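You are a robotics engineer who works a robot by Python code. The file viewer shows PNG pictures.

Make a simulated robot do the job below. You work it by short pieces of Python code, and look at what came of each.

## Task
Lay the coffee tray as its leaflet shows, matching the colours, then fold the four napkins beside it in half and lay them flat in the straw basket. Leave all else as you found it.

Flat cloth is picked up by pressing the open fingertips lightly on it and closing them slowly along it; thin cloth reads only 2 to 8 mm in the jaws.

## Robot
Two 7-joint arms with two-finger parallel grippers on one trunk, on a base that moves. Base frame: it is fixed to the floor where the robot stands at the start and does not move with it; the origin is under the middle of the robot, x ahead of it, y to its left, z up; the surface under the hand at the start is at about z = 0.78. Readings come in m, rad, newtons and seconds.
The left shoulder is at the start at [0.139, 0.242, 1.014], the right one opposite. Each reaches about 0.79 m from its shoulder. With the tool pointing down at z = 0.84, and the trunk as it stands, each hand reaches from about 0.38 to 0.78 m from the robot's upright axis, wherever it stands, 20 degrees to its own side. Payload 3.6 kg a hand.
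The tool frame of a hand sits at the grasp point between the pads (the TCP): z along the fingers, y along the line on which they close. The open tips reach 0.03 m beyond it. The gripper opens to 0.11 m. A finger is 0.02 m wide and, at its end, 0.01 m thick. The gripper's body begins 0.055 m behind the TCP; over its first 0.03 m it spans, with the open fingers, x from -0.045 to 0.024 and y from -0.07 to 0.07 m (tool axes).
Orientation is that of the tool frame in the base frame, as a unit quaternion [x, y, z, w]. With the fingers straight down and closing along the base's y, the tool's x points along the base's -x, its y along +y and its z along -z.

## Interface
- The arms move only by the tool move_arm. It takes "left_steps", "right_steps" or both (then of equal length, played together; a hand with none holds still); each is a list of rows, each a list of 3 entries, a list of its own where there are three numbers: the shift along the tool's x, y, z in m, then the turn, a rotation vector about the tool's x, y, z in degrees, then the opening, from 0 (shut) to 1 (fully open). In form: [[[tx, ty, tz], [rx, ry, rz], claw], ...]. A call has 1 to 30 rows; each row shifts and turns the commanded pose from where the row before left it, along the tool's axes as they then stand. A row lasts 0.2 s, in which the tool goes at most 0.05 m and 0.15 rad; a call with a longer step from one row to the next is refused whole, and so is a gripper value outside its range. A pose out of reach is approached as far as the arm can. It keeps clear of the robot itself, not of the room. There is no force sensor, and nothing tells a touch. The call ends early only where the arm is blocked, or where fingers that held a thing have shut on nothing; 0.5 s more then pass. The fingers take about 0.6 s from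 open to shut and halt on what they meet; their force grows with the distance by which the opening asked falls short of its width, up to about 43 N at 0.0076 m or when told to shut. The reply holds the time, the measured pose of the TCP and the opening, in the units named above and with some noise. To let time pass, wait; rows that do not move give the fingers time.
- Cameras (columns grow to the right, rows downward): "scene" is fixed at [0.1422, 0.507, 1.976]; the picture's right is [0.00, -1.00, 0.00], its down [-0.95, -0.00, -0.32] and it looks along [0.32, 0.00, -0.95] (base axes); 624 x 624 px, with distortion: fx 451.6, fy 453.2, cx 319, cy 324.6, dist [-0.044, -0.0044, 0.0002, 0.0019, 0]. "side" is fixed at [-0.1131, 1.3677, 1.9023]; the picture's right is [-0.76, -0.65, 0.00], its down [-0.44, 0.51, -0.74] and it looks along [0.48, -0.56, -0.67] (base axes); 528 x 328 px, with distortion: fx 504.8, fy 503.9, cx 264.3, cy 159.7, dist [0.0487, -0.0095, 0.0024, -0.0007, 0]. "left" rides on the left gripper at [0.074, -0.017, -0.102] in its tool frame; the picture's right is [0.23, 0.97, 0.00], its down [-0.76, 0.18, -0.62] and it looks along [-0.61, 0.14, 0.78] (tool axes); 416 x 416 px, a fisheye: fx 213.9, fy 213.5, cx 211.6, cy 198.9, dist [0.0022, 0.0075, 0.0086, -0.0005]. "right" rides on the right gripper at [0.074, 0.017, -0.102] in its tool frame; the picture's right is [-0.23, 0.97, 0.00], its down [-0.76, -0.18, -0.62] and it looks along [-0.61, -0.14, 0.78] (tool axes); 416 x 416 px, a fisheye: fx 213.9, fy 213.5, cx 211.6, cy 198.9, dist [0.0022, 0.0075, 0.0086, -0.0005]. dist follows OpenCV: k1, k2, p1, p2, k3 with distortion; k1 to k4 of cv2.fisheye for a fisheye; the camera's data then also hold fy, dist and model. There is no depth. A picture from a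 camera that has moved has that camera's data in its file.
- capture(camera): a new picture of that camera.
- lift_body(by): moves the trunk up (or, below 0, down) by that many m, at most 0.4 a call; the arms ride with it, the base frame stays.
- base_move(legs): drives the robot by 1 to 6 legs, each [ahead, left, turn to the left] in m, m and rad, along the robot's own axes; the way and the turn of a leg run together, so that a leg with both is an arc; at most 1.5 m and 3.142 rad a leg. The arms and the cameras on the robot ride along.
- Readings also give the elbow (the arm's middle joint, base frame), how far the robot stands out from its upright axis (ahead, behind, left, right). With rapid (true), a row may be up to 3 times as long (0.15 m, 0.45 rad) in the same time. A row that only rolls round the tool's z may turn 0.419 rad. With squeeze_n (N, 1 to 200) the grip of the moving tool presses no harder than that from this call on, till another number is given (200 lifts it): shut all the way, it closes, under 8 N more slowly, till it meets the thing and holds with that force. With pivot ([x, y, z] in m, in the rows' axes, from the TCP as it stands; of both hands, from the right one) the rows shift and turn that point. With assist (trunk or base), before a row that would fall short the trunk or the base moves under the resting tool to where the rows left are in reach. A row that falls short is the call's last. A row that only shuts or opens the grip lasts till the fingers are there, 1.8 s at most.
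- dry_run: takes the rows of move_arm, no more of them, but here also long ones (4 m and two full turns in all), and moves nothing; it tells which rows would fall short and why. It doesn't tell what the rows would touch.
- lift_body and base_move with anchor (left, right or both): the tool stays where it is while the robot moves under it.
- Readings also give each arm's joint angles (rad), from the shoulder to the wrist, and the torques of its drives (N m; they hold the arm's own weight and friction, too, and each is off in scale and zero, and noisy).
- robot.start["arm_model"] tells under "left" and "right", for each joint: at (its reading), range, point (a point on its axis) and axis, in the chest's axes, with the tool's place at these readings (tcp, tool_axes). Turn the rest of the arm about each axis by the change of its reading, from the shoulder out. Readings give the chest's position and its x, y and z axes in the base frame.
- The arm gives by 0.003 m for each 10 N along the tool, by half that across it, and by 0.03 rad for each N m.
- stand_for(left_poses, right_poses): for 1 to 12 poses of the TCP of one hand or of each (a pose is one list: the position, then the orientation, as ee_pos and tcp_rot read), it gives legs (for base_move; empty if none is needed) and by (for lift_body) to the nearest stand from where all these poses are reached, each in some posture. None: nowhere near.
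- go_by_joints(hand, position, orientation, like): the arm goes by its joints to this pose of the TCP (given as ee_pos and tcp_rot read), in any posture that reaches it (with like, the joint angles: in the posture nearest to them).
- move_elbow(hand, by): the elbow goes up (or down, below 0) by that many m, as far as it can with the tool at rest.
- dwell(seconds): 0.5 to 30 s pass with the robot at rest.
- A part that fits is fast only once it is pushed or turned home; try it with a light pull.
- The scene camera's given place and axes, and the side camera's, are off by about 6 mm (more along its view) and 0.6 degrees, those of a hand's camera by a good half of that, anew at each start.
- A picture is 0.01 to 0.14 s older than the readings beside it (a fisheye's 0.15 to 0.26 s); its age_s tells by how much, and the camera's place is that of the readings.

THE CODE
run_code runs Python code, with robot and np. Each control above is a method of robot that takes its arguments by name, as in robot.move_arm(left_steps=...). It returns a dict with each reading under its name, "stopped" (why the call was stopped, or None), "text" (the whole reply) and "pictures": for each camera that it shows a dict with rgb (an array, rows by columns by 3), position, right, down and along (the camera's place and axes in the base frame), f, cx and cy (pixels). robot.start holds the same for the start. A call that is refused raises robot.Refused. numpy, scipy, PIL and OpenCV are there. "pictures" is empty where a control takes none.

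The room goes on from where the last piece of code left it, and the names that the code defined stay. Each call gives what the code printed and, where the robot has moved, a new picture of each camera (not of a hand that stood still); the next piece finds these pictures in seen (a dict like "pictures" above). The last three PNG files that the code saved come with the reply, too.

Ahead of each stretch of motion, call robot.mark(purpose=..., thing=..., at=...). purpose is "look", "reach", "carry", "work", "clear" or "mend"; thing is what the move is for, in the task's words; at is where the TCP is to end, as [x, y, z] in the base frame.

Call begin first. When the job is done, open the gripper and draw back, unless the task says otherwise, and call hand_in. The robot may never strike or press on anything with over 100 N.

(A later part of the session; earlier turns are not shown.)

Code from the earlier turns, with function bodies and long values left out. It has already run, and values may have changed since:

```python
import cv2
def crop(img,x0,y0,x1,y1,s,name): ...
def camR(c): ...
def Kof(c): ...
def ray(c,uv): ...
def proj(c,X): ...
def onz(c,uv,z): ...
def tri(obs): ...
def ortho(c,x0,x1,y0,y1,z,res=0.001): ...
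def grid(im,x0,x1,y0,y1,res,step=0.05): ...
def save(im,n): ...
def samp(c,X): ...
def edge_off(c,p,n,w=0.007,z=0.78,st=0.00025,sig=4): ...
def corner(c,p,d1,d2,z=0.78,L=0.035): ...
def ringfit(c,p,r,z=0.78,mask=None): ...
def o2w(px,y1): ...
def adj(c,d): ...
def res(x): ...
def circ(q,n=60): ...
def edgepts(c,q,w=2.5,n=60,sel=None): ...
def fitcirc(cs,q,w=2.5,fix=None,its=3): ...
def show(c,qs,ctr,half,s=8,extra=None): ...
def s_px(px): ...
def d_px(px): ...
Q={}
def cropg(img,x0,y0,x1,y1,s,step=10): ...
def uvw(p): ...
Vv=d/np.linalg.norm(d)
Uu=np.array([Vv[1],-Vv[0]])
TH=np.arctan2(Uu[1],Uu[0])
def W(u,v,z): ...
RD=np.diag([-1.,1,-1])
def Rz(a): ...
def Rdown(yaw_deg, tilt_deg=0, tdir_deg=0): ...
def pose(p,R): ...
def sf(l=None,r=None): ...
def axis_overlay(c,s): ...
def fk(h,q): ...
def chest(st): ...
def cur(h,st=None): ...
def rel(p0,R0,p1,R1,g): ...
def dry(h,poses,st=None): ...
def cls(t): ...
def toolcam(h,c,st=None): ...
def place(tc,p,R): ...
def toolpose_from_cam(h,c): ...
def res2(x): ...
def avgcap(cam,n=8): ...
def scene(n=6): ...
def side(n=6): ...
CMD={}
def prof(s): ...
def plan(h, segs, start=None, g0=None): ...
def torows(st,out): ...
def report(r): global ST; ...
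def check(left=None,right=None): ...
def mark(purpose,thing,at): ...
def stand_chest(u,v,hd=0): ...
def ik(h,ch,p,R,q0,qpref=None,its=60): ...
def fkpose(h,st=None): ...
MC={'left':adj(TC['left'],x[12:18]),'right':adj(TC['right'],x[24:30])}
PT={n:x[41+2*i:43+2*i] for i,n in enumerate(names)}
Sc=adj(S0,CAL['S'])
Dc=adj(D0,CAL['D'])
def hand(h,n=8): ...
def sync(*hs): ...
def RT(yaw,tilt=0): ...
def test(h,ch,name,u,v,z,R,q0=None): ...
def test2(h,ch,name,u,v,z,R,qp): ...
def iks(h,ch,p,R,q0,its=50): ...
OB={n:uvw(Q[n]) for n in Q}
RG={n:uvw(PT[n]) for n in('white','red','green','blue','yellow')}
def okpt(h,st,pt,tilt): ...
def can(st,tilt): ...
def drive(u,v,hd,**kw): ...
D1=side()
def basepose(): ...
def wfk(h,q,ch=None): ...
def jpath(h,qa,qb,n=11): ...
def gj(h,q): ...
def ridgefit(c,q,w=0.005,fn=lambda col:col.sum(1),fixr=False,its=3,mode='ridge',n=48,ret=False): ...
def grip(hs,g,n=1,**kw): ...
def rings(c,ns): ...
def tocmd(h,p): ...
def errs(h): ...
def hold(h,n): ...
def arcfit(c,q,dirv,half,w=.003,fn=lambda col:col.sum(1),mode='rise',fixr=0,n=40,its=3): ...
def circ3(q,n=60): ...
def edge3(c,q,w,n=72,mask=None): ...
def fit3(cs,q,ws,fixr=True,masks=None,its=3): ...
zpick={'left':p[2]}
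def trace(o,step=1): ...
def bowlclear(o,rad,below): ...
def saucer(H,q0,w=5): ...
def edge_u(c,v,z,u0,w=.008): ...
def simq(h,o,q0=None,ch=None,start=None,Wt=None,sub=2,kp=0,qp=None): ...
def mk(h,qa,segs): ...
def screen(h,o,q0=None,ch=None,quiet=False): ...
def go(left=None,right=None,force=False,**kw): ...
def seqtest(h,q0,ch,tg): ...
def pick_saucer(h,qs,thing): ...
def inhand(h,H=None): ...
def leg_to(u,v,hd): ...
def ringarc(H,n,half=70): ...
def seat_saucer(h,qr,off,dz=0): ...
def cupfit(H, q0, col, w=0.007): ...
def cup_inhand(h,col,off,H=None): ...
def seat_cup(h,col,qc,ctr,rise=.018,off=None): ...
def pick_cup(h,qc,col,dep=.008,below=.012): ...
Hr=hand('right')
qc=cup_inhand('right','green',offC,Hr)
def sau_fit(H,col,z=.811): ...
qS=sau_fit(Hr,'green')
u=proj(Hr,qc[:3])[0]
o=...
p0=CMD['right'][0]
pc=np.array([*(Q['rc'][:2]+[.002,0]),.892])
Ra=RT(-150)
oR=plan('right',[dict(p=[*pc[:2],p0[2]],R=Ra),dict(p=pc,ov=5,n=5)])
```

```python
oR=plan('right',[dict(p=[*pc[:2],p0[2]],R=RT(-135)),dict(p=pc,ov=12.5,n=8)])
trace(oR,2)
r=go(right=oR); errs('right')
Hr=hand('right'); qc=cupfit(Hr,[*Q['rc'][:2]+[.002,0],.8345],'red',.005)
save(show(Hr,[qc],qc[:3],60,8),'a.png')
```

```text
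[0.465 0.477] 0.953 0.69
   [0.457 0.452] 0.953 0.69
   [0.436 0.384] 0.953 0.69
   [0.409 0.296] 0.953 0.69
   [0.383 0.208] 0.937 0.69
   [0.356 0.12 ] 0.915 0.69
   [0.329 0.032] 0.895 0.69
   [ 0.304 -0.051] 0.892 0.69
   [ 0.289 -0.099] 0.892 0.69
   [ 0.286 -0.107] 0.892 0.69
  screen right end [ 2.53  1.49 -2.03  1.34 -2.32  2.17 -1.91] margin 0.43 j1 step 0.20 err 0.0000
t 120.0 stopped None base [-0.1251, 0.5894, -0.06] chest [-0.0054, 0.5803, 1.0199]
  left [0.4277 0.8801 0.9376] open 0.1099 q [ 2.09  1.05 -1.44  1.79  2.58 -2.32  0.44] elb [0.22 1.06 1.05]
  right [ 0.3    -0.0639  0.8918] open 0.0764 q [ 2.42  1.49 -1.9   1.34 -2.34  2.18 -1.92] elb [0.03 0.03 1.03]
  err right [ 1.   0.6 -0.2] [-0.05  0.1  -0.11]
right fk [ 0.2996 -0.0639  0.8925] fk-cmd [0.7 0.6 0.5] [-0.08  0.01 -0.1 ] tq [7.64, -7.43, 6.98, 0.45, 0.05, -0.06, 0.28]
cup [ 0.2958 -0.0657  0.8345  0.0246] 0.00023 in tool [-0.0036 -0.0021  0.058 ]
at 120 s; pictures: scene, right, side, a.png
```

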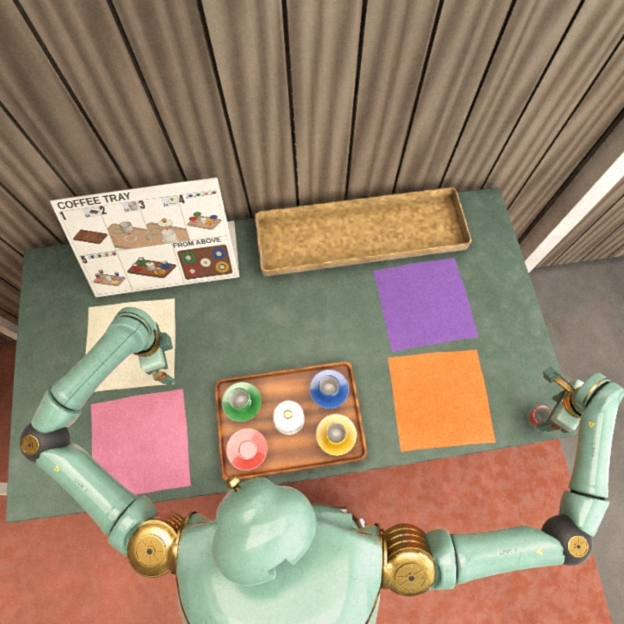

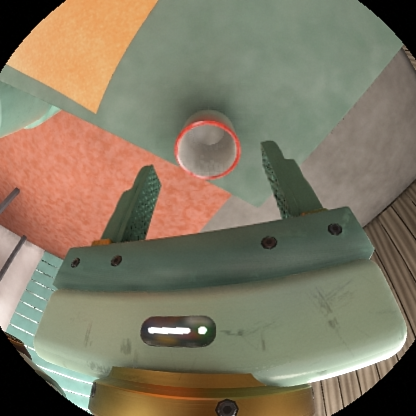

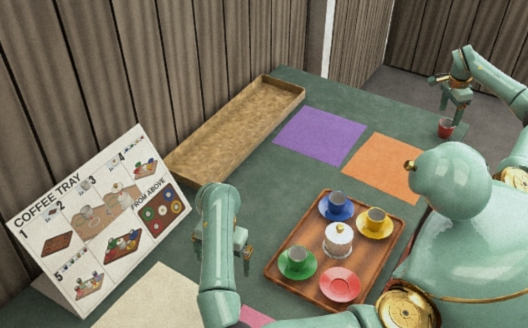

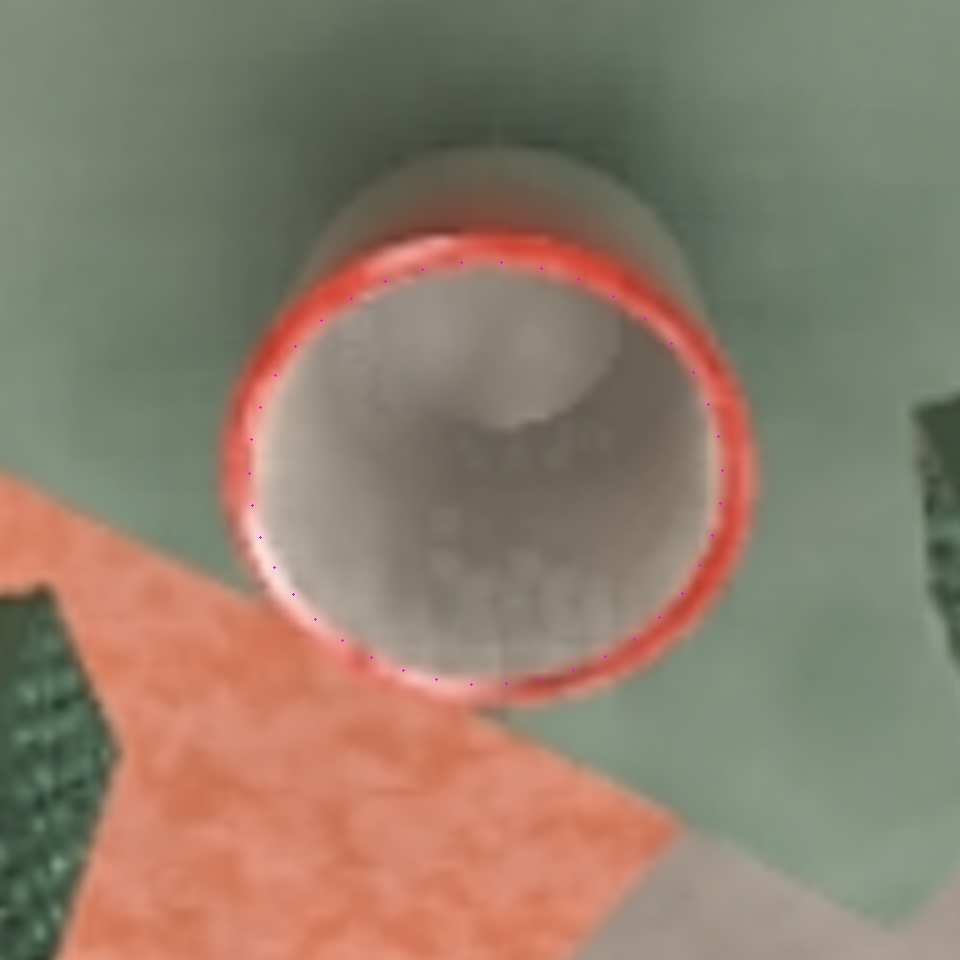

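```python
qc2,offC=pick_cup('right',qc,'red')
p0=CMD['right'][0]; R=RT(-110)
hov=np.array([*(PT['red']+[0,-.001]-(R@offC)[:2]),zpick['right']+.0175+.025])
oR=plan('right',[dict(p=p0+[0,0,.04],v=.025),dict(p=W(.42,.26,.965),ov=1.2,v=.046),dict(p=[*hov[:2],.965],R=R,ov=3.6,v=.046),dict(p=hov,ov=2,n=4)])
trace(oR); print(bowlclear(oR,.04,.064))
mark('carry','red cup',hov-[0,0,.025])
go(right=oR); errs('right')
Hr=hand('right'); qc=cup_inhand('right','red',offC,Hr); qS=sau_fit(Hr,'red')
save(show(Hr,[qc,qS],qc[:3],100,5),'a.png')
```

```text
screen right end [ 2.33  1.53 -1.95  1.37 -2.21  1.97 -1.8 ] margin 0.54 j5 step 0.07 err 0.0000
t 121.2 stopped None base [-0.1251, 0.5894, -0.06] chest [-0.0053, 0.5803, 1.0198]
  left [0.4278 0.8801 0.9376] open 0.1099 q [ 2.09  1.05 -1.44  1.79  2.58 -2.32  0.44] elb [0.22 1.06 1.05]
  right [ 0.2963 -0.066   0.8414] open 0.0764 q [ 2.3   1.52 -1.92  1.37 -2.21  1.97 -1.79] elb [0.02 0.03 1.02]
  err right [ 1.2  0.3 -0.6] [-0.21  0.15 -0.11]
t 123.2 stopped None base [-0.1251, 0.5894, -0.06] chest [-0.0056, 0.5804, 1.0199]
  left [0.4277 0.8803 0.9377] open 0.1099 q [ 2.09  1.05 -1.44  1.79  2.58 -2.32  0.44] elb [0.22 1.06 1.05]
  right [ 0.2964 -0.0658  0.8418] open 0.0536 q [ 2.3   1.52 -1.92  1.37 -2.21  1.97 -1.79] elb [0.02 0.03 1.02]
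right fk [ 0.296  -0.0661  0.8421] fk-cmd [0.9 0.1 0.1] [-0.15  0.06 -0.15] tq [6.64, -5.5, 6.72, -0.33, 0.18, -0.02, 0.18]
cup [ 0.296  -0.0653  0.8345  0.0245] 0.00025 in tool [ 0.0007 -0.0005  0.0076]
   [ 0.282 -0.108] 0.858 0
   [ 0.283 -0.107] 0.881 0
   [ 0.288 -0.095] 0.885 0
   [ 0.298 -0.067] 0.891 0
   [ 0.313 -0.027] 0.9 0
   [0.328 0.014] 0.91 0
   [0.343 0.055] 0.919 0
   [0.359 0.096] 0.928 0
   [0.374 0.137] 0.937 0
   [0.39  0.178] 0.947 0
   [0.404 0.219] 0.955 0
   [0.411 0.259] 0.962 0
   [0.409 0.299] 0.965 0
   [0.399 0.342] 0.965 0
   [0.387 0.385] 0.965 0
   [0.376 0.428] 0.965 0
   [0.364 0.472] 0.965 0
   [0.353 0.515] 0.965 0
   [0.342 0.559] 0.965 0
   [0.331 0.601] 0.965 0
   [0.323 0.631] 0.965 0
   [0.319 0.645] 0.951 0
   [0.318 0.647] 0.923 0
   [0.318 0.647] 0.896 0
   [0.318 0.647] 0.885 0
0.050962171846486194
  screen right end [ 2.07 -0.19 -1.48  1.8  -2.04  1.94 -0.06] margin 0.21 j2 step 0.14 err 0.0000
t 129.3 stopped None base [-0.1251, 0.5894, -0.06] chest [-0.0053, 0.5807, 1.0204]
  left [0.4279 0.8805 0.9374] open 0.1099 q [ 2.09  1.05 -1.43  1.79  2.58 -2.32  0.44] elb [0.22 1.06 1.05]
  right [0.222  0.6869 0.8833] open 0.0536 q [ 2.09 -0.19 -1.5   1.8  -2.    1.91 -0.04] elb [0.3  0.41 1.07]
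  err right [ 0.9  0.3 -1.3] [-0.16  0.02  0.05]
right fk [0.2212 0.6869 0.8844] fk-cmd [ 0.1  0.3 -0.2] [-0.06 -0.01  0.18] tq [11.45, 2.46, 7.22, -0.84, 0.22, -0.04, 0.23]
cup [0.2208 0.6877 0.8768 0.0245] 0.00021 in tool [ 0.0007 -0.0006  0.0076]
saucer red [0.2216 0.6871 0.811  0.0516] [ 0.8 -1.2] 0.0002
at 129 s; pictures: scene, right, side, b.png, a.png
```

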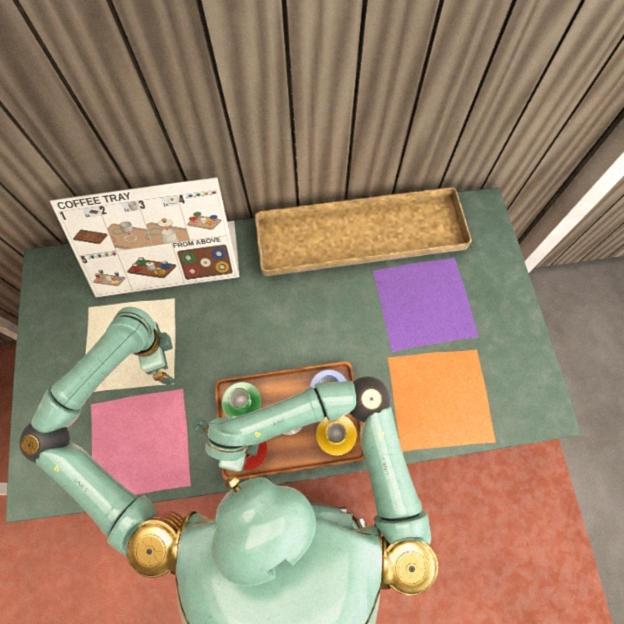

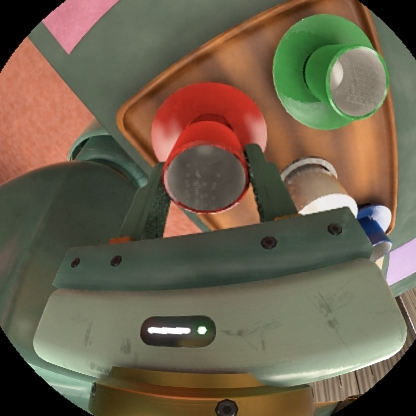

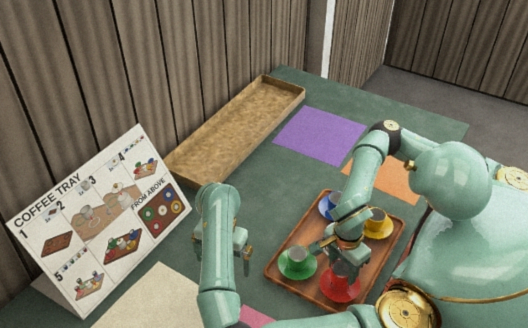

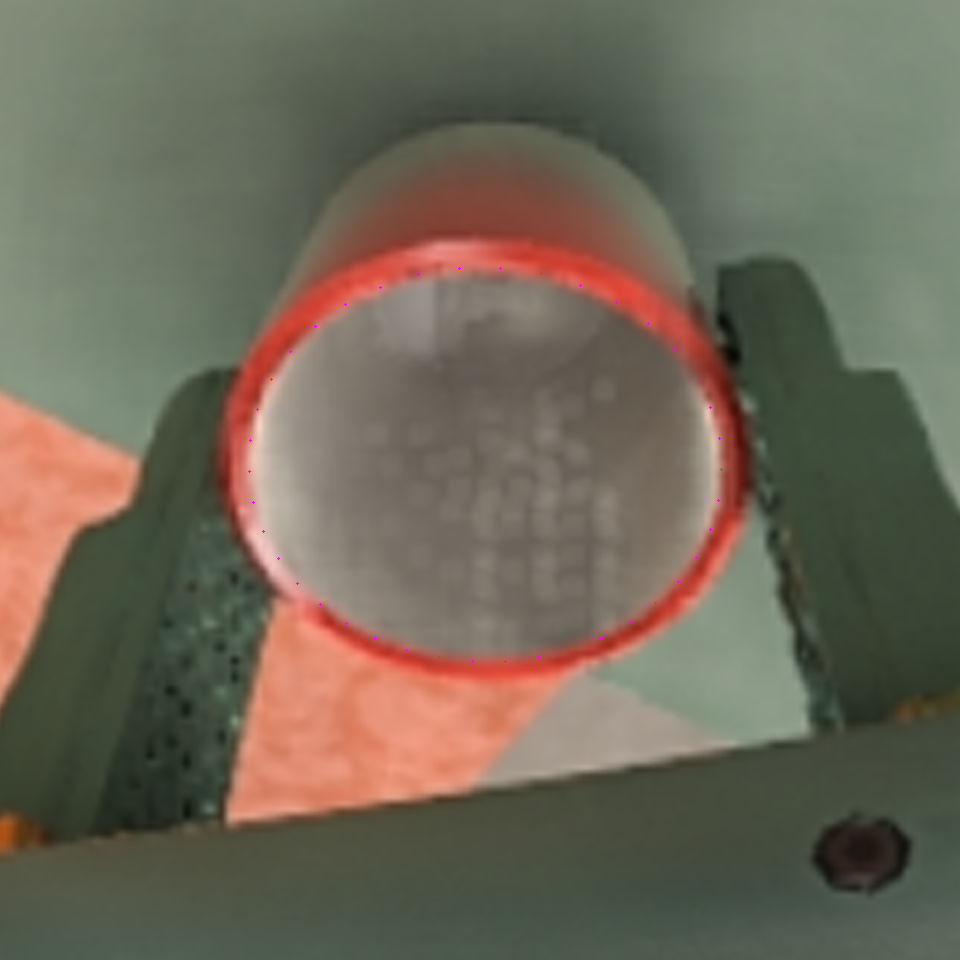

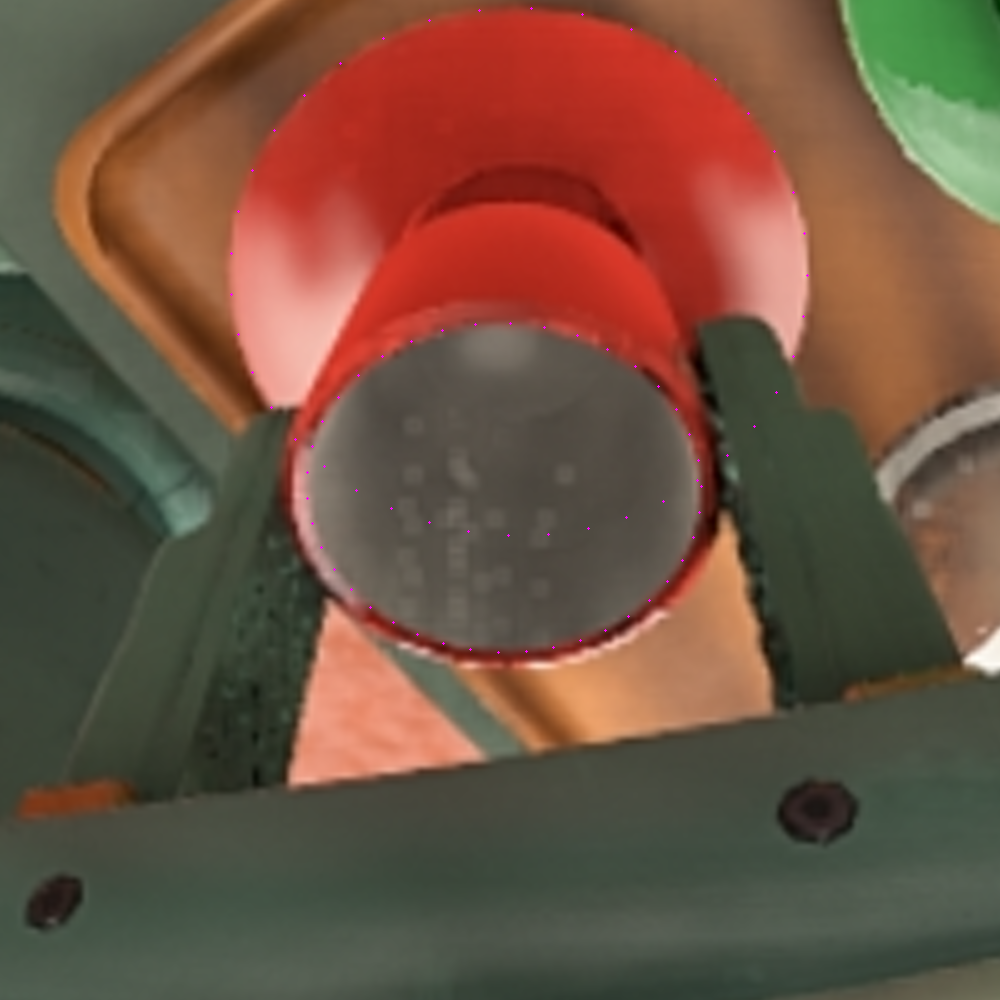

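```python
seat_cup('right','red',qc,qS,rise=.0175)
rise=fkpose('right')[0][2]-zpick['right']
if abs(rise-.0175)<.0025:
    mark('clear','red cup',CMD['right'][0]+[0,0,.09])
    grip(['right'],.076/.11)
def orthoT(c,u0,u1,v0,v1,z,res=.001):
    us=np.arange(u1,u0,-res); vs=np.arange(v1,v0,-res); A,B=np.meshgrid(us,vs,indexing='ij')
    X=A.ravel()[:,None]*Uu+B.ravel()[:,None]*Vv
    uv=proj(c,np.c_[X,np.full(len(X),z)]).reshape(A.shape+(2,)).astype(np.float32)
    return cv2.remap(c['rgb'],uv[...,0],uv[...,1],cv2.INTER_CUBIC)
def og(c,u0,u1,v0,v1,z=.78,res=.0005,step=.05): return grid(orthoT(c,u0,u1,v0,v1,z,res),u0,u1,v0,v1,res,step)
S4=scene();Hl=hand('left')
save(np.hstack([og(Sc,.2,.82,.76,1.12),og(Hl,.2,.82,.76,1.12),og(S4,.2,.82,-.06,.30)]),'b.png')
```

```text
right fk [0.2212 0.6869 0.8844] fk-cmd [ 0.1  0.3 -0.2] [-0.06 -0.01  0.18] tq [11.45, 2.46, 7.22, -0.84, 0.22, -0.04, 0.23]
  screen right end [ 2.04 -0.19 -1.55  1.82 -2.04  1.87 -0.01] margin 0.21 j2 step 0.02 err 0.0000
t 130.5 stopped None base [-0.1251, 0.5894, -0.06] chest [-0.0056, 0.5805, 1.0206]
  left [0.4276 0.8803 0.9378] open 0.1099 q [ 2.09  1.05 -1.43  1.79  2.58 -2.32  0.44] elb [0.22 1.07 1.05]
  right [0.2226 0.6866 0.8589] open 0.0536 q [ 2.05 -0.19 -1.55  1.81 -2.04  1.87 -0.02] elb [0.3  0.41 1.06]
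  err right [0.7 0.6 1.1] [-0.16  0.02  0.05]
right fk [0.2226 0.6864 0.8599] fk-cmd [0.7 0.4 2.1] [-0.05  0.01  0.  ] tq [9.81, 2.28, 5.92, -0.95, -0.1, -0.19, 0.22]
cup [0.2221 0.6872 0.8523 0.0245] 0.00025 in tool [ 0.0007 -0.0006  0.0076]
rise 0.017769922507782532 off [0.0005 0.0001]
t 131.1 stopped None base [-0.1251, 0.5894, -0.06] chest [-0.0053, 0.5806, 1.0204]
  left [0.4278 0.8804 0.9375] open 0.1099 q [ 2.09  1.05 -1.43  1.79  2.58 -2.32  0.44] elb [0.22 1.06 1.05]
  right [0.2233 0.6866 0.8563] open 0.0757 q [ 2.04 -0.19 -1.55  1.81 -2.04  1.86 -0.02] elb [0.3  0.41 1.05]
at 131 s; pictures: scene, right, side, a.png
```

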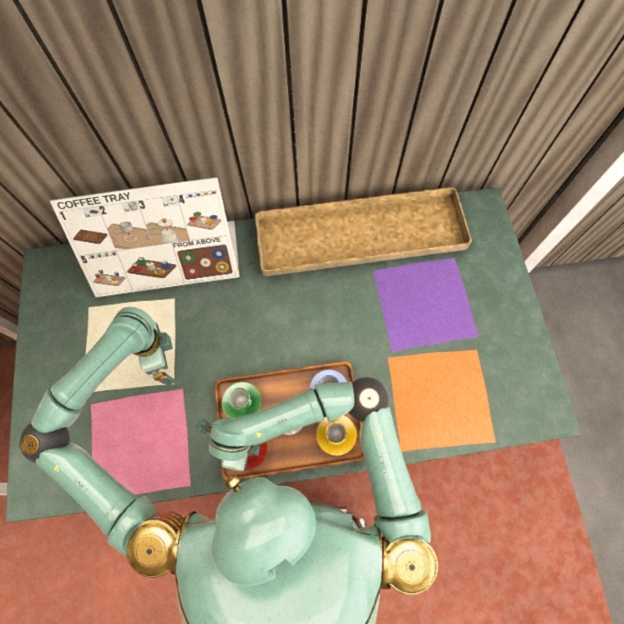

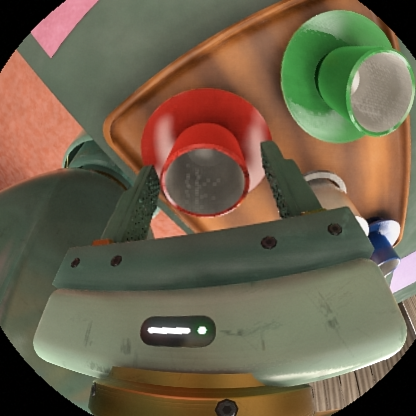

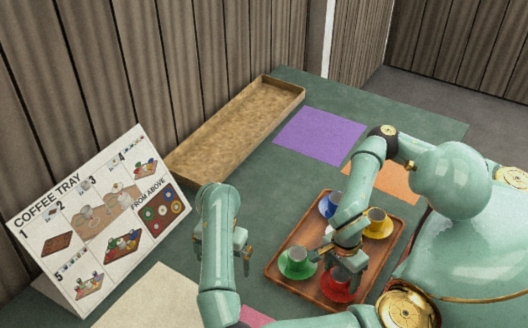

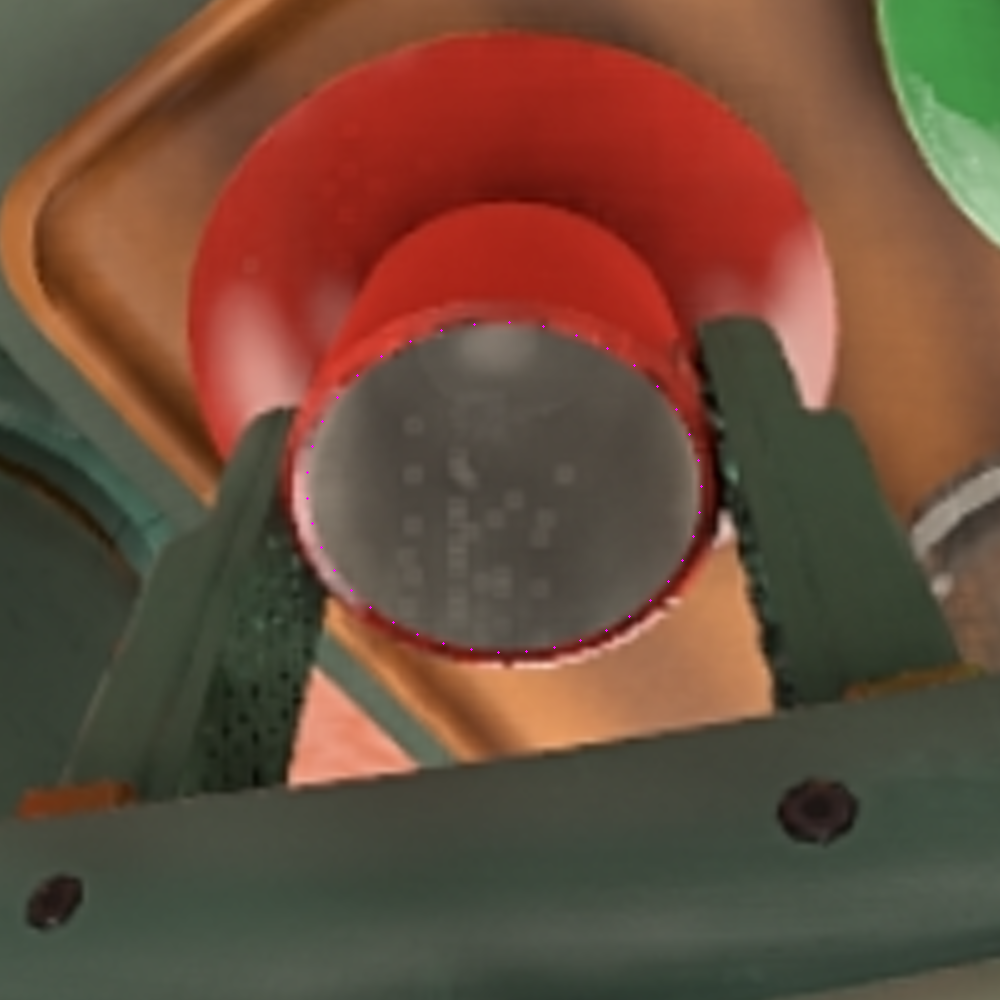

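```python
save(np.hstack([og(Sc,.2,.82,.76,1.12,res=.0006),og(Hl,.2,.82,.76,1.12,res=.0006),og(S4,.2,.82,-.06,.30,res=.0006)]),'n1.png')
PT['uFL']=corner(S4,W(.77,.238,0)[:2],-Uu,-Vv)
NAP={}
for k,c in(('c',Sc),('p',Sc),('o',S4),('u',S4)):
    C={n:uvw(PT[k+n]) for n in('FL','FR','NL','NR')}; NAP[k]=C; print(k,C)
    for a,b in(('FL','FR'),('NL','NR'),('FL','NL'),('FR','NR')):
        pa,pb_=PT[k+a],PT[k+b]; d=(pb_-pa)/np.linalg.norm(pb_-pa); n=np.array([-d[1],d[0]])
        print('  ',a,b,round(np.linalg.norm(pb_-pa),4),np.round([edge_off(c,pa+(pb_-pa)*t,n,w=.008)[0]*1000 for t in np.linspace(.04,.96,24)],1))
```

```text
c {'FL': array([0.7784, 1.0706]), 'FR': array([0.7685, 0.819 ]), 'NL': array([0.5266, 1.0811]), 'NR': array([0.5165, 0.8306])}
   FL FR 0.2518 [-0.   0.4  0.1  0.6  0.2  0.7  0.5  1.3  1.3  2.1  1.6  2.8  2.1  1.9  2.6  1.8  0.7  0.4  0.2  0.4 -0.6 -0.4  0.  -0.3]
   NL NR 0.2506 [0.4 0.9 1.5 2.  2.2 2.9 2.9 2.7 3.2 2.4 2.5 2.1 2.  2.  2.2 2.2 2.1 2.7 2.  2.4 2.3 1.4 0.9 0.8]
   FL NL 0.252 [ 0.5  0.8  1.3  1.7  2.1  1.9  2.   2.2  1.5  1.8  1.4  0.6  1.1  0.4 -0.3  0.3  0.5 -0.2 -0.   0.4  0.6  0.2  0.5 -0.3]
   FR NR 0.2523 [ 0.5  0.4  0.8  0.8  0.9  1.1  1.4  1.7  2.3  2.3  2.5  2.5  2.2  1.8  1.6  1.4  1.3  0.9  0.3 -0.2 -0.4 -0.4 -0.4 -0.2]
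p {'FL': array([0.4939, 1.0589]), 'FR': array([0.5017, 0.8079]), 'NL': array([0.2427, 1.0519]), 'NR': array([0.2503, 0.802 ])}
   FL FR 0.2511 [-0.   0.6  0.8  0.7  1.   0.9  1.   1.4  2.1  3.   3.2  3.1  2.9  2.2  2.5  1.5  1.8  0.7  1.   0.1  0.  -0.1 -0.  -0.2]
   NL NR 0.2501 [0.5 1.  1.4 1.9 2.1 2.4 2.5 2.1 2.1 2.2 1.7 1.9 1.7 1.5 1.8 2.5 2.5 2.2 1.8 1.2 1.5 1.  0.5 0.3]
   FL NL 0.2513 [ 0.3  0.7  0.9  1.1  1.3  1.4  1.2  1.4  1.2  1.   1.   0.9  0.6  0.5  0.2 -0.  -0.2 -0.1 -0.3 -0.3  0.1  0.   0.  -0.1]
   FR NR 0.2515 [ 0.1  0.   0.5  0.7  0.8  1.5  1.2  2.1  2.1  2.8  2.3  2.2  2.5  2.4  1.5  1.   0.8  0.3 -0.1 -0.  -0.4  0.  -0.   0.1]
o {'FL': array([0.5059, 0.2459]), 'FR': array([ 0.4916, -0.0044]), 'NL': array([0.2551, 0.2617]), 'NR': array([0.2402, 0.0113])}
   FL FR 0.2507 [ 0.1  0.7  0.6  0.5  0.8  0.7  1.5  1.3  2.3  2.1  3.1  2.6  3.   3.4  2.6  1.6  1.4  0.8  0.9  0.7 -0.1  0.2  0.5  0.1]
   NL NR 0.2509 [0.5 0.5 1.3 2.  2.1 2.6 2.3 1.9 2.5 1.7 1.8 1.9 1.5 2.4 1.7 2.4 2.1 2.4 2.6 1.8 1.5 1.4 1.4 0.4]
   FL NL 0.2513 [-0.4  0.2  0.9  0.9  0.9  1.4  1.2  1.1  1.2  1.1  1.   0.5  0.4  0.3  0.5  0.   0.2 -6.6 -5.9 -5.  -3.9 -2.7 -1.4  0.8]
   FR NR 0.2519 [-0.1  0.   0.2  0.6  0.4  0.8  1.6  2.   2.4  2.5  2.3  2.3  1.6  1.6  2.1  1.2  0.8  0.5  0.4  0.2  0.3  0.   0.1  0.2]
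u {'FL': array([0.7704, 0.2378]), 'FR': array([ 0.7775, -0.0122]), 'NL': array([0.5187, 0.2308]), 'NR': array([ 0.5258, -0.0196])}
   FL FR 0.25 [ 0.4  0.2  0.6  1.   1.1  1.2  1.2  0.9  2.   2.4  3.1  3.   3.   2.7  2.7  2.3  2.2  1.7  1.2  0.2  0.5 -0.3  0.1  0.3]
   NL NR 0.2505 [ 0.3  1.5  2.   2.2  2.7  2.9  3.1  2.7  2.6  2.8  1.9  2.6  2.5  2.4  3.   3.1  3.   2.8  2.9  2.9  1.7  1.3  0.7 -0.2]
   FL NL 0.2518 [ 0.4  0.4  0.8  0.7  0.9  1.4  2.2  1.7  1.   1.3  1.3  0.5 -0.1  0.1  0.4 -0.1  0.7  0.5  0.8  1.   0.3  0.6 -0.1  0.1]
   FR NR 0.2517 [ 0.1  0.   0.4  0.4  1.1  0.7  1.3  1.8  2.5  2.6  2.4  2.2  1.5  1.3  1.3  0.9  0.8  0.2 -0.3 -0.4 -0.9 -0.5 -0.5 -0.2]
at 131 s; pictures: n1.png
```

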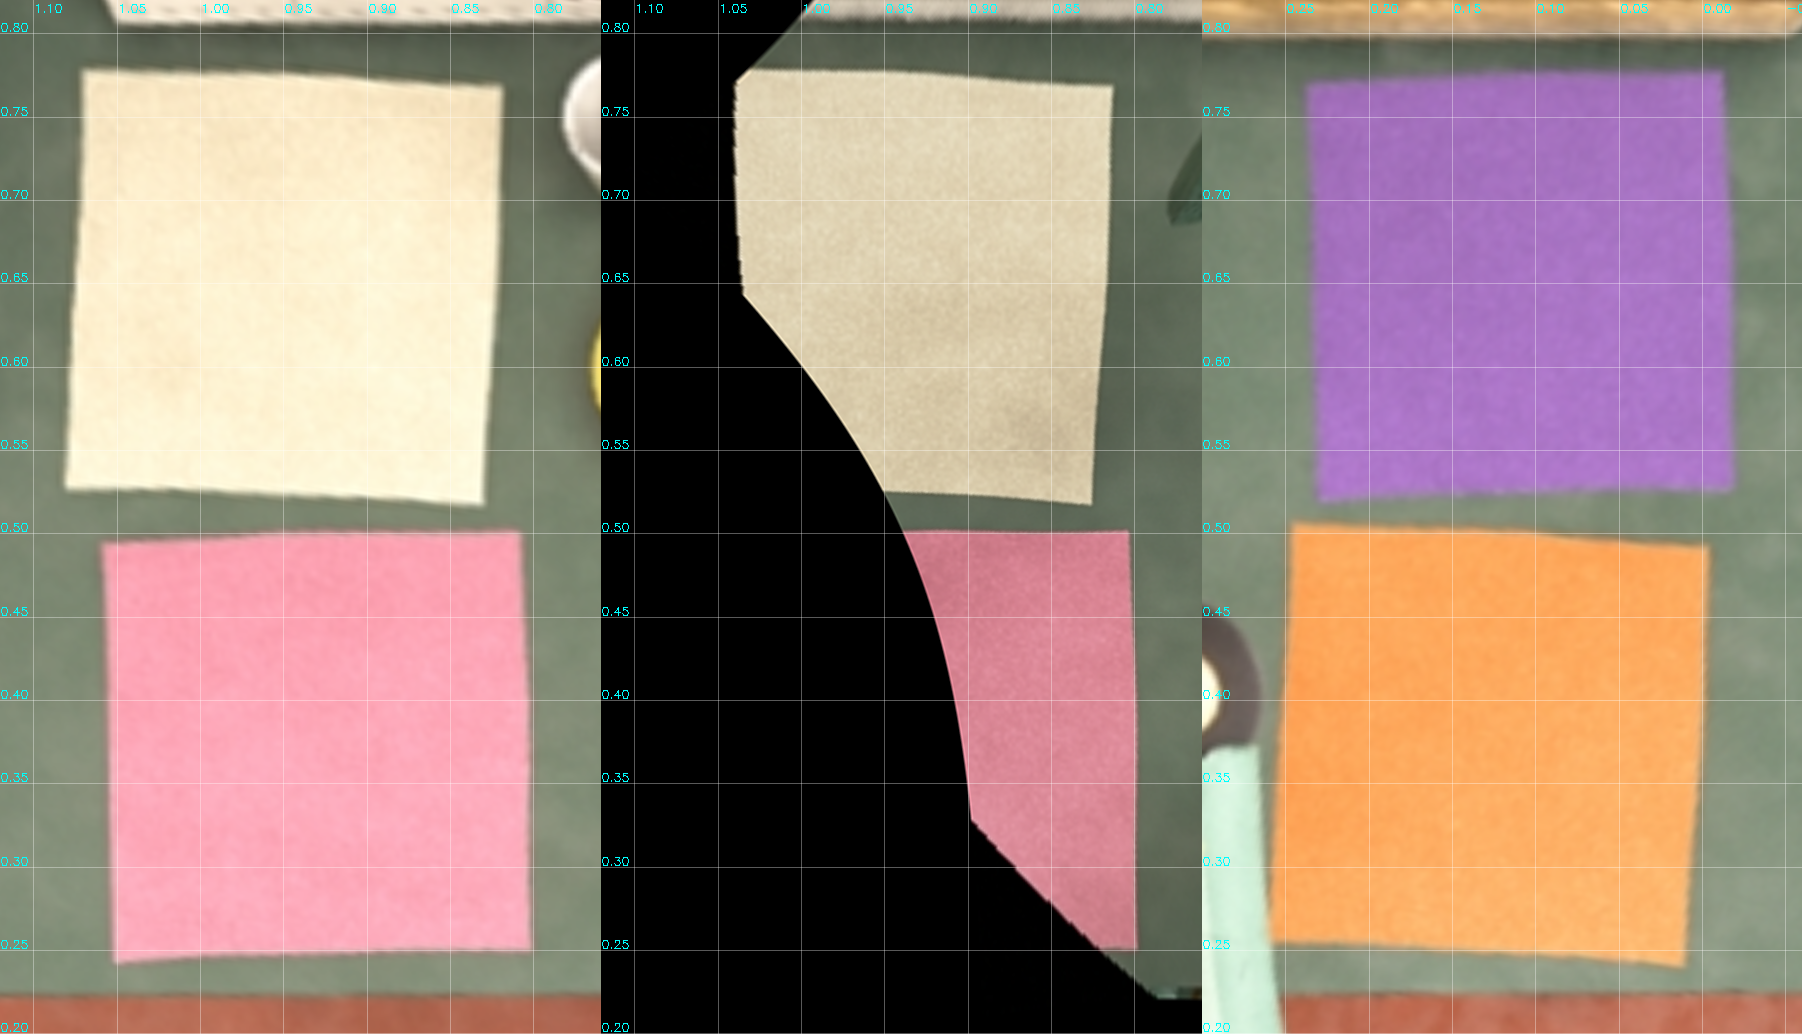

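```python
def Rcl(th,yaw=0,psi=-90): return Rdown(psi+yaw,th,yaw)
def tip2tcp(u,v,z,R): return W(u,v,z)-R[:,2]*.03
def spline_path(keys,n):
    from scipy.interpolate import PchipInterpolator
    K=np.array(keys,float); f=PchipInterpolator(K[:,0],K[:,1:]); return f(np.linspace(K[0,0],K[-1,0],n+1)[1:])
HS=.095
def both(path,vc,g=0,psi={'left':-90,'right':-90}):
    return {h:[(tip2tcp(u,vc+s*HS,z,Rcl(th,0,psi[h])),Rcl(th,0,psi[h]),g) for u,z,th in path] for h,s in(('left',1),('right',-1))}
for ub in(.035,):
  ch2=stand_chest(ub,.40,0)
  for thmax in(65,78):
    umax={65:.945,78:.96}[thmax]
    path=spline_path([[0,.645,.785,0],[5,.66,.92,10],[12,.85,.94,45],[17,umax,.92,thmax],[20,umax,.885,thmax],[24,.905,.855,thmax-25],[29,.85,.795,28]],40)
    B=both(path,.40)
    for h,qi in(('left',[1.9,.3,-1.5,1.4,2.2,-2,0]),('right',[2.05,.3,-1.7,1.4,-2,1.8,-.9])):
        q,e,el=iks(h,ch2,B[h][0][0],B[h][0][1],np.array(qi))
        ok,Qs=screen(h,B[h],q,ch2); print(Qs[::5]); print('min elbow z',min(wfk(h,q,ch2)[2][3][2] for q in Qs))
```

```text
screen left end [ 1.77  0.01 -1.22  0.58  1.36 -1.44 -0.59] margin 0.00 j4 step 0.30 err 0.0072
[[ 1.9026  0.3789 -1.5     1.4306  2.2029 -1.9967  0.1395]
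 [ 2.08    0.381  -1.4807  1.4393  2.318  -2.0833  0.1999]
 [ 2.0757  0.369  -1.4146  1.4198  2.0651 -2.0084  0.128 ]
 [ 1.9755  0.2595 -1.3456  1.1486  1.4906 -1.6379 -0.2011]
 [ 1.9128  0.1384 -1.4077  0.8403  1.0383 -1.1164 -0.3733]
 [ 1.8603  0.037  -1.4713  0.6031  0.836  -0.8218 -0.3915]
 [ 1.8387 -0.0022 -1.4247  0.5197  1.0122 -0.8957 -0.5462]
 [ 1.9151 -0.2355 -1.217   0.0349  1.3496 -1.1587 -0.9453]
 [ 1.7719  0.0101 -1.224   0.5777  1.3646 -1.4443 -0.5876]]
min elbow z 0.9804047114826128
  screen right end [ 2.97  2.57 -2.57  0.03 -2.86  2.15 -3.  ] margin 0.00 j1 step 2.97 err 1.1982
[[ 2.0346  0.3751 -1.7001  1.4308 -2.0227  1.81   -1.0928]
 [ 2.205   0.3804 -1.6692  1.4395 -2.0092  1.9016 -1.1316]
 [ 2.234   0.3741 -1.6562  1.42   -2.1246  1.7852 -1.0799]
 [ 2.1357  0.2713 -1.6423  1.1487 -2.3322  1.445  -1.03  ]
 [ 1.9944  0.1432 -1.6101  0.84   -2.5434  1.04   -0.8784]
 [ 1.8953  0.038  -1.5912  0.6023 -2.6456  0.7938 -0.7656]
 [ 1.874   0.0002 -1.5648  0.5193 -2.4799  0.8617 -0.9698]
 [ 1.9107 -0.1244 -1.5255  0.2494 -2.1967  1.1946 -1.4532]
 [ 2.9671  2.5656 -2.5656  0.0349 -2.8623  2.1494 -3.002 ]]
min elbow z 0.7816391176875044
  screen left end [ 1.8   0.02 -1.32  0.58  1.44 -1.41 -0.58] margin 0.40 j2 step 0.18 err 0.0000
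[[ 1.9026  0.3789 -1.5     1.4306  2.2029 -1.9967  0.1395]
 [ 2.08    0.381  -1.4807  1.4393  2.318  -2.0833  0.1999]
 [ 2.0783  0.3662 -1.4163  1.4114  2.0799 -2.0149  0.1271]
 [ 1.9809  0.254  -1.3451  1.1349  1.5149 -1.6517 -0.206 ]
 [ 1.8822  0.1649 -1.4499  0.8967  0.8388 -1.0156 -0.2495]
 [ 1.7972  0.0223 -1.5347  0.5678  0.3493 -0.6456 -0.0266]
 [ 1.7725  0.0756 -1.5158  0.6868  0.548  -0.7586 -0.1424]
 [ 1.8123  0.1133 -1.3971  0.7835  1.1696 -1.1839 -0.4401]
 [ 1.7973  0.018  -1.3176  0.5777  1.4401 -1.414  -0.582 ]]
min elbow z 0.9670198389034765
  screen right end [ 1.98  0.   -1.99  0.58 -1.78  1.17 -1.26] margin 0.00 j5 step 0.18 err 0.0154
[[ 2.0346  0.3751 -1.7001  1.4308 -2.0227  1.81   -1.0928]
 [ 2.205   0.3804 -1.6692  1.4395 -2.0092  1.9016 -1.1316]
 [ 2.2351  0.3711 -1.657   1.4116 -2.1164  1.7927 -1.0896]
 [ 2.1397  0.2658 -1.6425  1.135  -2.3147  1.4579 -1.0495]
 [ 1.9591  0.167  -1.6289  0.8961 -2.7249  0.9584 -0.6855]
 [ 1.9172 -0.0011 -1.9788  0.5665 -2.8623  0.5994 -0.0978]
 [ 1.9632  0.0278 -2.1107  0.6858 -2.6474  0.6365 -0.1728]
 [ 2.0523  0.0766 -2.0462  0.7835 -2.0112  0.9024 -0.8518]
 [ 1.984   0.0024 -1.9925  0.5785 -1.7789  1.1692 -1.2569]]
min elbow z 0.9930528907556547
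at 131 s; pictures: none, as the robot has not moved
```

```python
D4=side()
def sag(c,st,yoff=0,res=.001):
    Rb=Rz(TH+np.radians(st[2])); b=W(st[0],st[1],0)
    xs=np.arange(-.1,.4,res); zs=np.arange(1.15,.45,-res); Z,X=np.meshgrid(zs,xs,indexing='ij')
    P=b+np.c_[X.ravel(),np.full(X.size,yoff),Z.ravel()]@Rb.T
    uv=proj(c,P).reshape(X.shape+(2,)).astype(np.float32); im=cv2.remap(c['rgb'],uv[...,0],uv[...,1],cv2.INTER_CUBIC)
    for x in np.arange(0,.4,.05):
        k=int((x+.1)/res); cv2.line(im,(k,0),(k,im.shape[0]),(0,255,255),1); cv2.putText(im,'%.2f'%x,(k+1,12),0,.4,(0,255,255),1)
    for z in(.6,.7,.75,.78,.85,.9,1.0):
        k=int((1.15-z)/res); cv2.line(im,(0,k),(im.shape[1],k),(255,255,0),1); cv2.putText(im,'%.2f'%z,(0,k-2),0,.4,(255,255,0),1)
    return im
Hr=hand('right')
save(np.hstack([sag(Dc,(0,0,-8.3)),sag(D1,(0,.45,0)),sag(D4,(-.04,.6,-11.9)),sag(Hr,(-.04,.6,-11.9))]),'n2.png')
```

```text
at 131 s; pictures: n2.png
```

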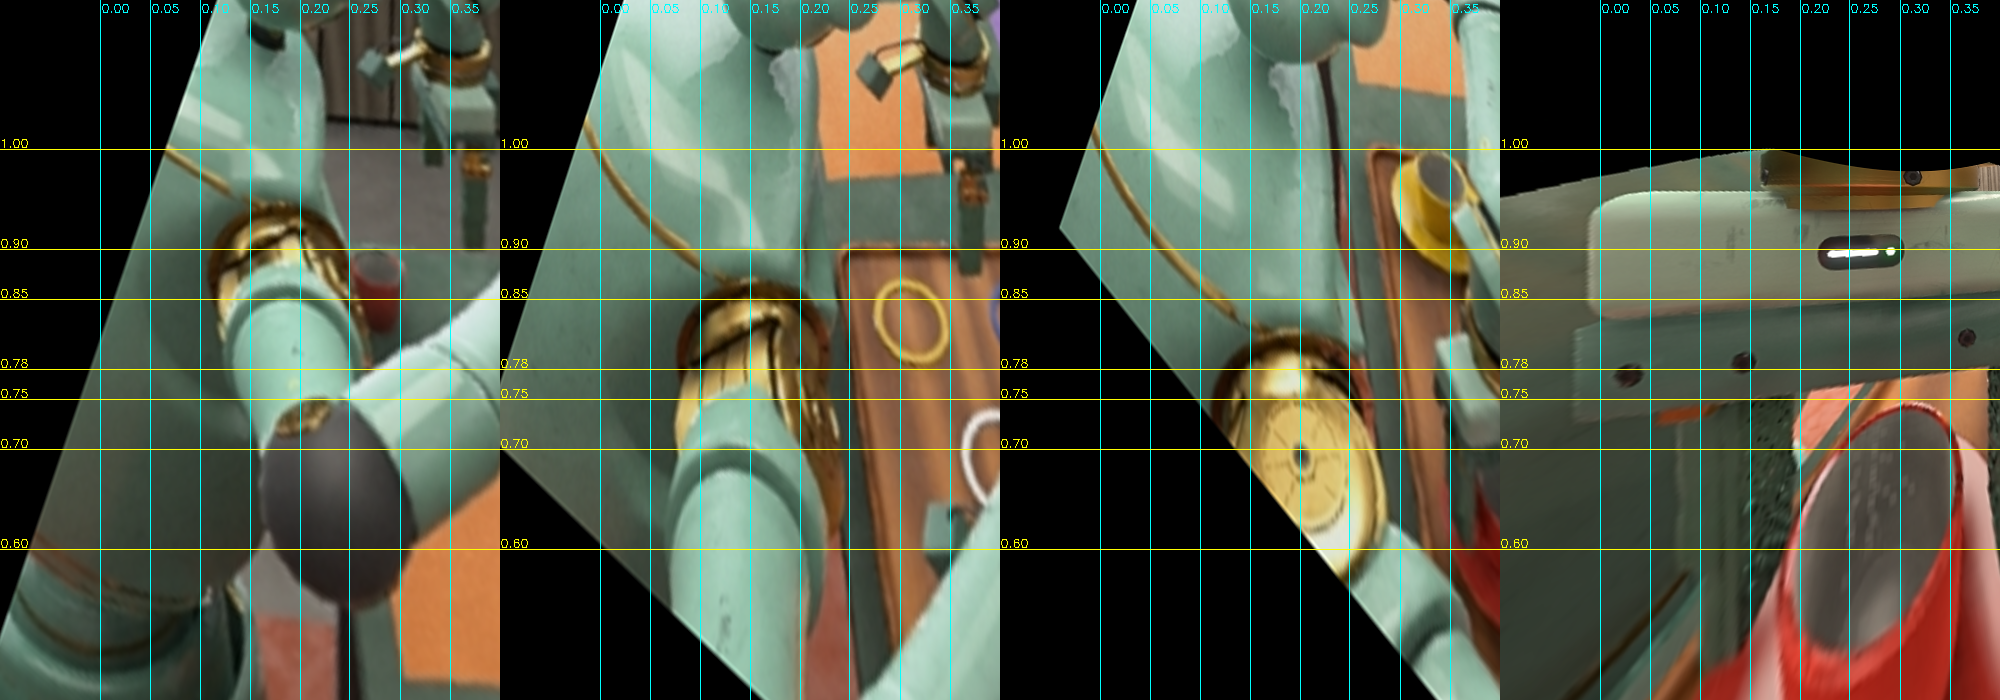

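```python
def loccam(h,p,psi,st):
    Rb=Rz(TH+np.radians(st[2])); return place(MC[h],Rb.T@(np.array(p)-W(st[0],st[1],0)),Rb.T@RT(psi))
ca=loccam('right',[.3106,.5647,.9287],-60,(.0008,.4493,-.18)); ca2=loccam('right',[.2994,.5804,.8894],-60,(.0008,.4493,-.18))
cb=loccam('right',[.2566,.4627,.8851],-68,(.01,.2984,30.13)); cc_=loccam('left',[.2539,.46,.8308],-128,(.0008,.4493,-.18))
cd_=loccam('right',[.2212,.6869,.8844],-110,(-.0403,.6002,-11.88))
print(tri([(ca,(73,116)),(ca2,(64,133)),(cb,(92,129)),(cc_,(80,157)),(cd_,(45,227))]))
for nm,c,pts in(('a',ca,[(84,100),(82,75),(72,45),(75,150),(55,200),(35,260),(27,310)]),('b',cb,[(60,78),(85,100),(108,135),(118,170),(121,220)])):
    print(nm,c['position'])
    for uv in pts: print('   ',uv,[np.round(onz(c,uv,z)[0,:2],3) for z in(.78,.7,.62)])
# carve with the present picture
save(cropg(Hr['rgb'],0,110,200,400,4,20),'n3.png')
```

```text
(array([0.2589, 0.0644, 0.8666]), [array([-4.3, -0.4]), array([-11.5,  21.3]), array([-54.4, -57.6]), array([-88.9, -24.2]), array([102.7,  21.5])])
a [0.3692 0.1372 1.0311]
    (84, 100) [array([0.225, 0.052]), array([0.179, 0.024]), array([ 0.133, -0.003])]
    (82, 75) [array([0.219, 0.084]), array([0.171, 0.067]), array([0.123, 0.05 ])]
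    (72, 45) [array([0.199, 0.121]), array([0.145, 0.116]), array([0.091, 0.111])]
    (75, 150) [array([ 0.211, -0.026]), array([ 0.16 , -0.079]), array([ 0.109, -0.131])]
    (55, 200) [array([ 0.154, -0.143]), array([ 0.085, -0.232]), array([ 0.016, -0.322])]
    (35, 260) [array([ 0.003, -0.427]), array([-0.113, -0.607]), array([-0.23 , -0.787])]
    (27, 310) [array([-0.4  , -1.236]), array([-0.645, -1.674]), array([-0.89 , -2.111])]
b [0.3598 0.0176 0.9875]
    (60, 78) [array([0.209, 0.073]), array([0.151, 0.095]), array([0.093, 0.116])]
    (85, 100) [array([0.224, 0.035]), array([0.171, 0.042]), array([0.118, 0.049])]
    (108, 135) [array([ 0.226, -0.012]), array([ 0.174, -0.024]), array([ 0.123, -0.035])]
    (118, 170) [array([ 0.211, -0.056]), array([ 0.154, -0.084]), array([ 0.097, -0.112])]
    (121, 220) [array([ 0.163, -0.127]), array([ 0.088, -0.182]), array([ 0.012, -0.238])]
at 131 s; pictures: n3.png
```

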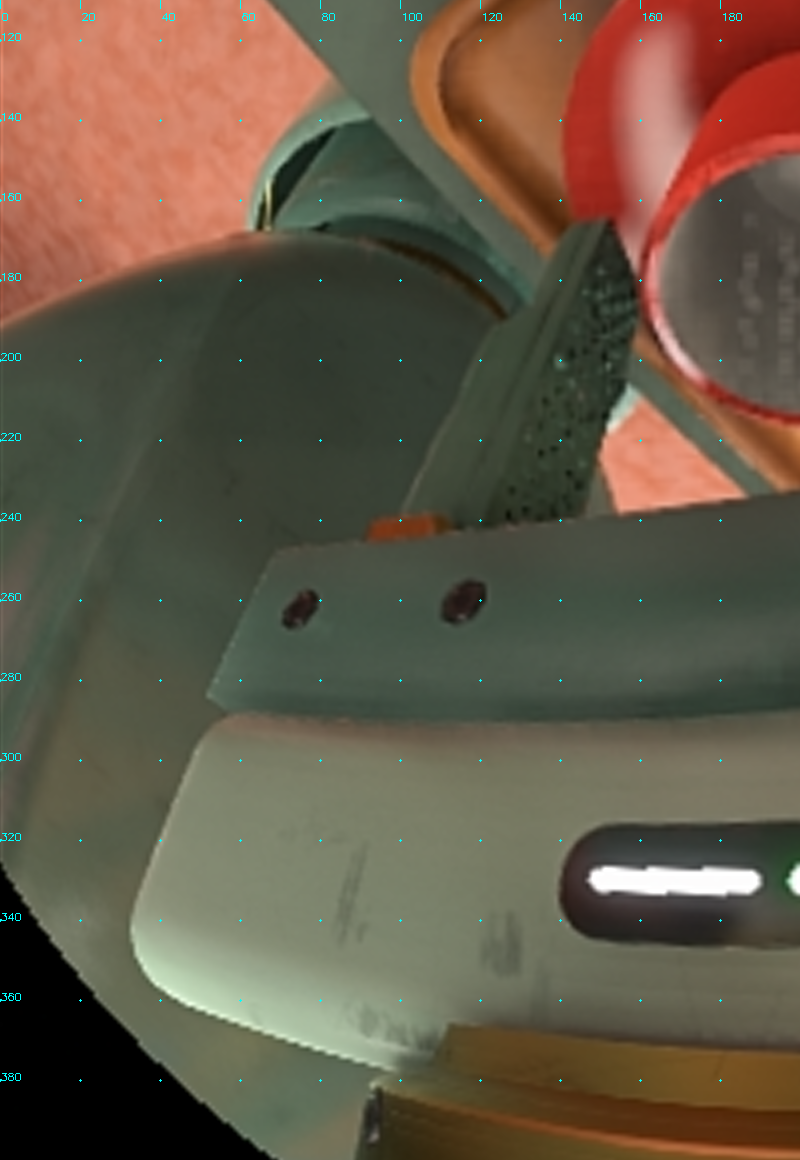

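```python
print(tri([(ca,(73,116)),(ca2,(64,133)),(cb,(92,129)),(cc_,(80,157))]))
print(tri([(ca,(73,116)),(cb,(92,129))]))
cb2=loccam('right',[.2581,.4626,.8592],-68,(.01,.2984,30.13))
Hl=hand('left')
Rb=Rz(TH+np.radians(-11.88)); cn=dict(Hr); cn['position']=Rb.T@(Hr['position']-W(-.0403,.6002,0))
for k in('right','down','along'): cn[k]=Rb.T@Hr[k]
print(cn['position'])
for uv in[(20,181),(50,170),(70,167),(90,170),(110,178),(125,190)]: print(uv,[np.round(onz(cn,uv,z)[0,:2],3) for z in(.78,.72,.68,.64,.6)])
```

```text
(array([0.1746, 0.0064, 0.7297]), [array([-0.6, -1.3]), array([-0.2,  1.4]), array([-3.2, -3.5]), array([5.2, 3.1])])
(array([ 0.1677, -0.0011,  0.7176]), [array([-0.2,  0. ]), array([ 0.1, -0.1])])
[0.3729 0.188  0.9587]
(20, 181) [array([0.091, 0.176]), array([-0.004,  0.171]), array([-0.067,  0.169]), array([-0.13 ,  0.166]), array([-0.194,  0.163])]
(50, 170) [array([0.159, 0.163]), array([0.087, 0.155]), array([0.039, 0.149]), array([-0.009,  0.144]), array([-0.057,  0.138])]
(70, 167) [array([0.191, 0.153]), array([0.129, 0.141]), array([0.088, 0.133]), array([0.048, 0.125]), array([0.007, 0.118])]
(90, 170) [array([0.213, 0.138]), array([0.159, 0.122]), array([0.124, 0.111]), array([0.088, 0.1  ]), array([0.052, 0.089])]
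(110, 178) [array([0.23, 0.12]), array([0.182, 0.097]), array([0.15 , 0.082]), array([0.118, 0.067]), array([0.086, 0.052])]
(125, 190) [array([0.237, 0.1  ]), array([0.191, 0.07 ]), array([0.161, 0.051]), array([0.131, 0.031]), array([0.1  , 0.011])]
at 131 s; pictures: none, as the robot has not moved
```

```python
b=basepose(); a_=np.radians(b[2]); Rb=Rz(TH+a_); B0=W(b[0],b[1],0)
def L2W(x,y,z): return B0+Rb@[x,y,0]+[0,0,z]
for a,l in((0,.15),(0,.3),(0,.375),(0,.45),(0,.525),(.075,-.075),(.075,0),(.075,.075),(.075,.15),(.075,.225),(.15,-.3),(.15,-.225),(.15,-.15)):
    u=uvw(L2W(a,l,0))
    Rq=Rb@Rz(np.radians(-90))@RD
    lp=[pose(L2W(a+.62,l+.2,.82),Rq),pose(L2W(a+.60,l+.12,.82),Rq),pose(L2W(a+.45,l+.1,.82),Rq)]; rp=[pose(L2W(a+.62,l-.2,.82),Rq),pose(L2W(a+.60,l-.12,.82),Rq),pose(L2W(a+.45,l-.1,.82),Rq)]
    print((a,l),np.round(u,3),robot.stand_for(left_poses=lp,right_poses=rp)['text'].replace('\n',' '))
```

```text
(0, 0.15) [-0.01   0.747] legs: [[0.0, 0.15, 0.0]] by: 0.0
(0, 0.3) [0.021 0.894] legs: [[0.075, 0.225, 0.0]] by: 0.1
(0, 0.375) [0.036 0.967] legs: [[0.075, 0.3, 0.0]] by: 0.1
(0, 0.45) [0.052 1.041] legs: [[0.15, 0.225, 0.0], [0.0, 0.0, 0.262]] by: 0.1
(0, 0.525) [0.067 1.114] legs: [[0.15, 0.225, 0.0], [0.0, 0.0, 0.262]] by: 0.1
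(0.075, -0.075) [0.018 0.511] legs: [[0.15, -0.15, 0.0]] by: 0.1
(0.075, 0) [0.033 0.585] legs: [[0.15, -0.075, 0.0]] by: 0.1
(0.075, 0.075) [0.048 0.658] legs: [[0.15, 0.0, 0.0]] by: 0.1
(0.075, 0.15) [0.064 0.732] legs: [[0.15, 0.0, 0.0]] by: 0.1
(0.075, 0.225) [0.079 0.805] legs: [[0.15, 0.225, 0.0], [0.0, 0.0, 0.262]] by: 0.1
(0.15, -0.3) [0.045 0.276] legs: [[0.225, -0.375, 0.0]] by: 0.1
(0.15, -0.225) [0.06  0.349] legs: [[0.225, -0.3, 0.0]] by: 0.1
(0.15, -0.15) [0.076 0.423] legs: [[0.225, -0.225, 0.0]] by: 0.1
at 131 s; pictures: scene, side
```

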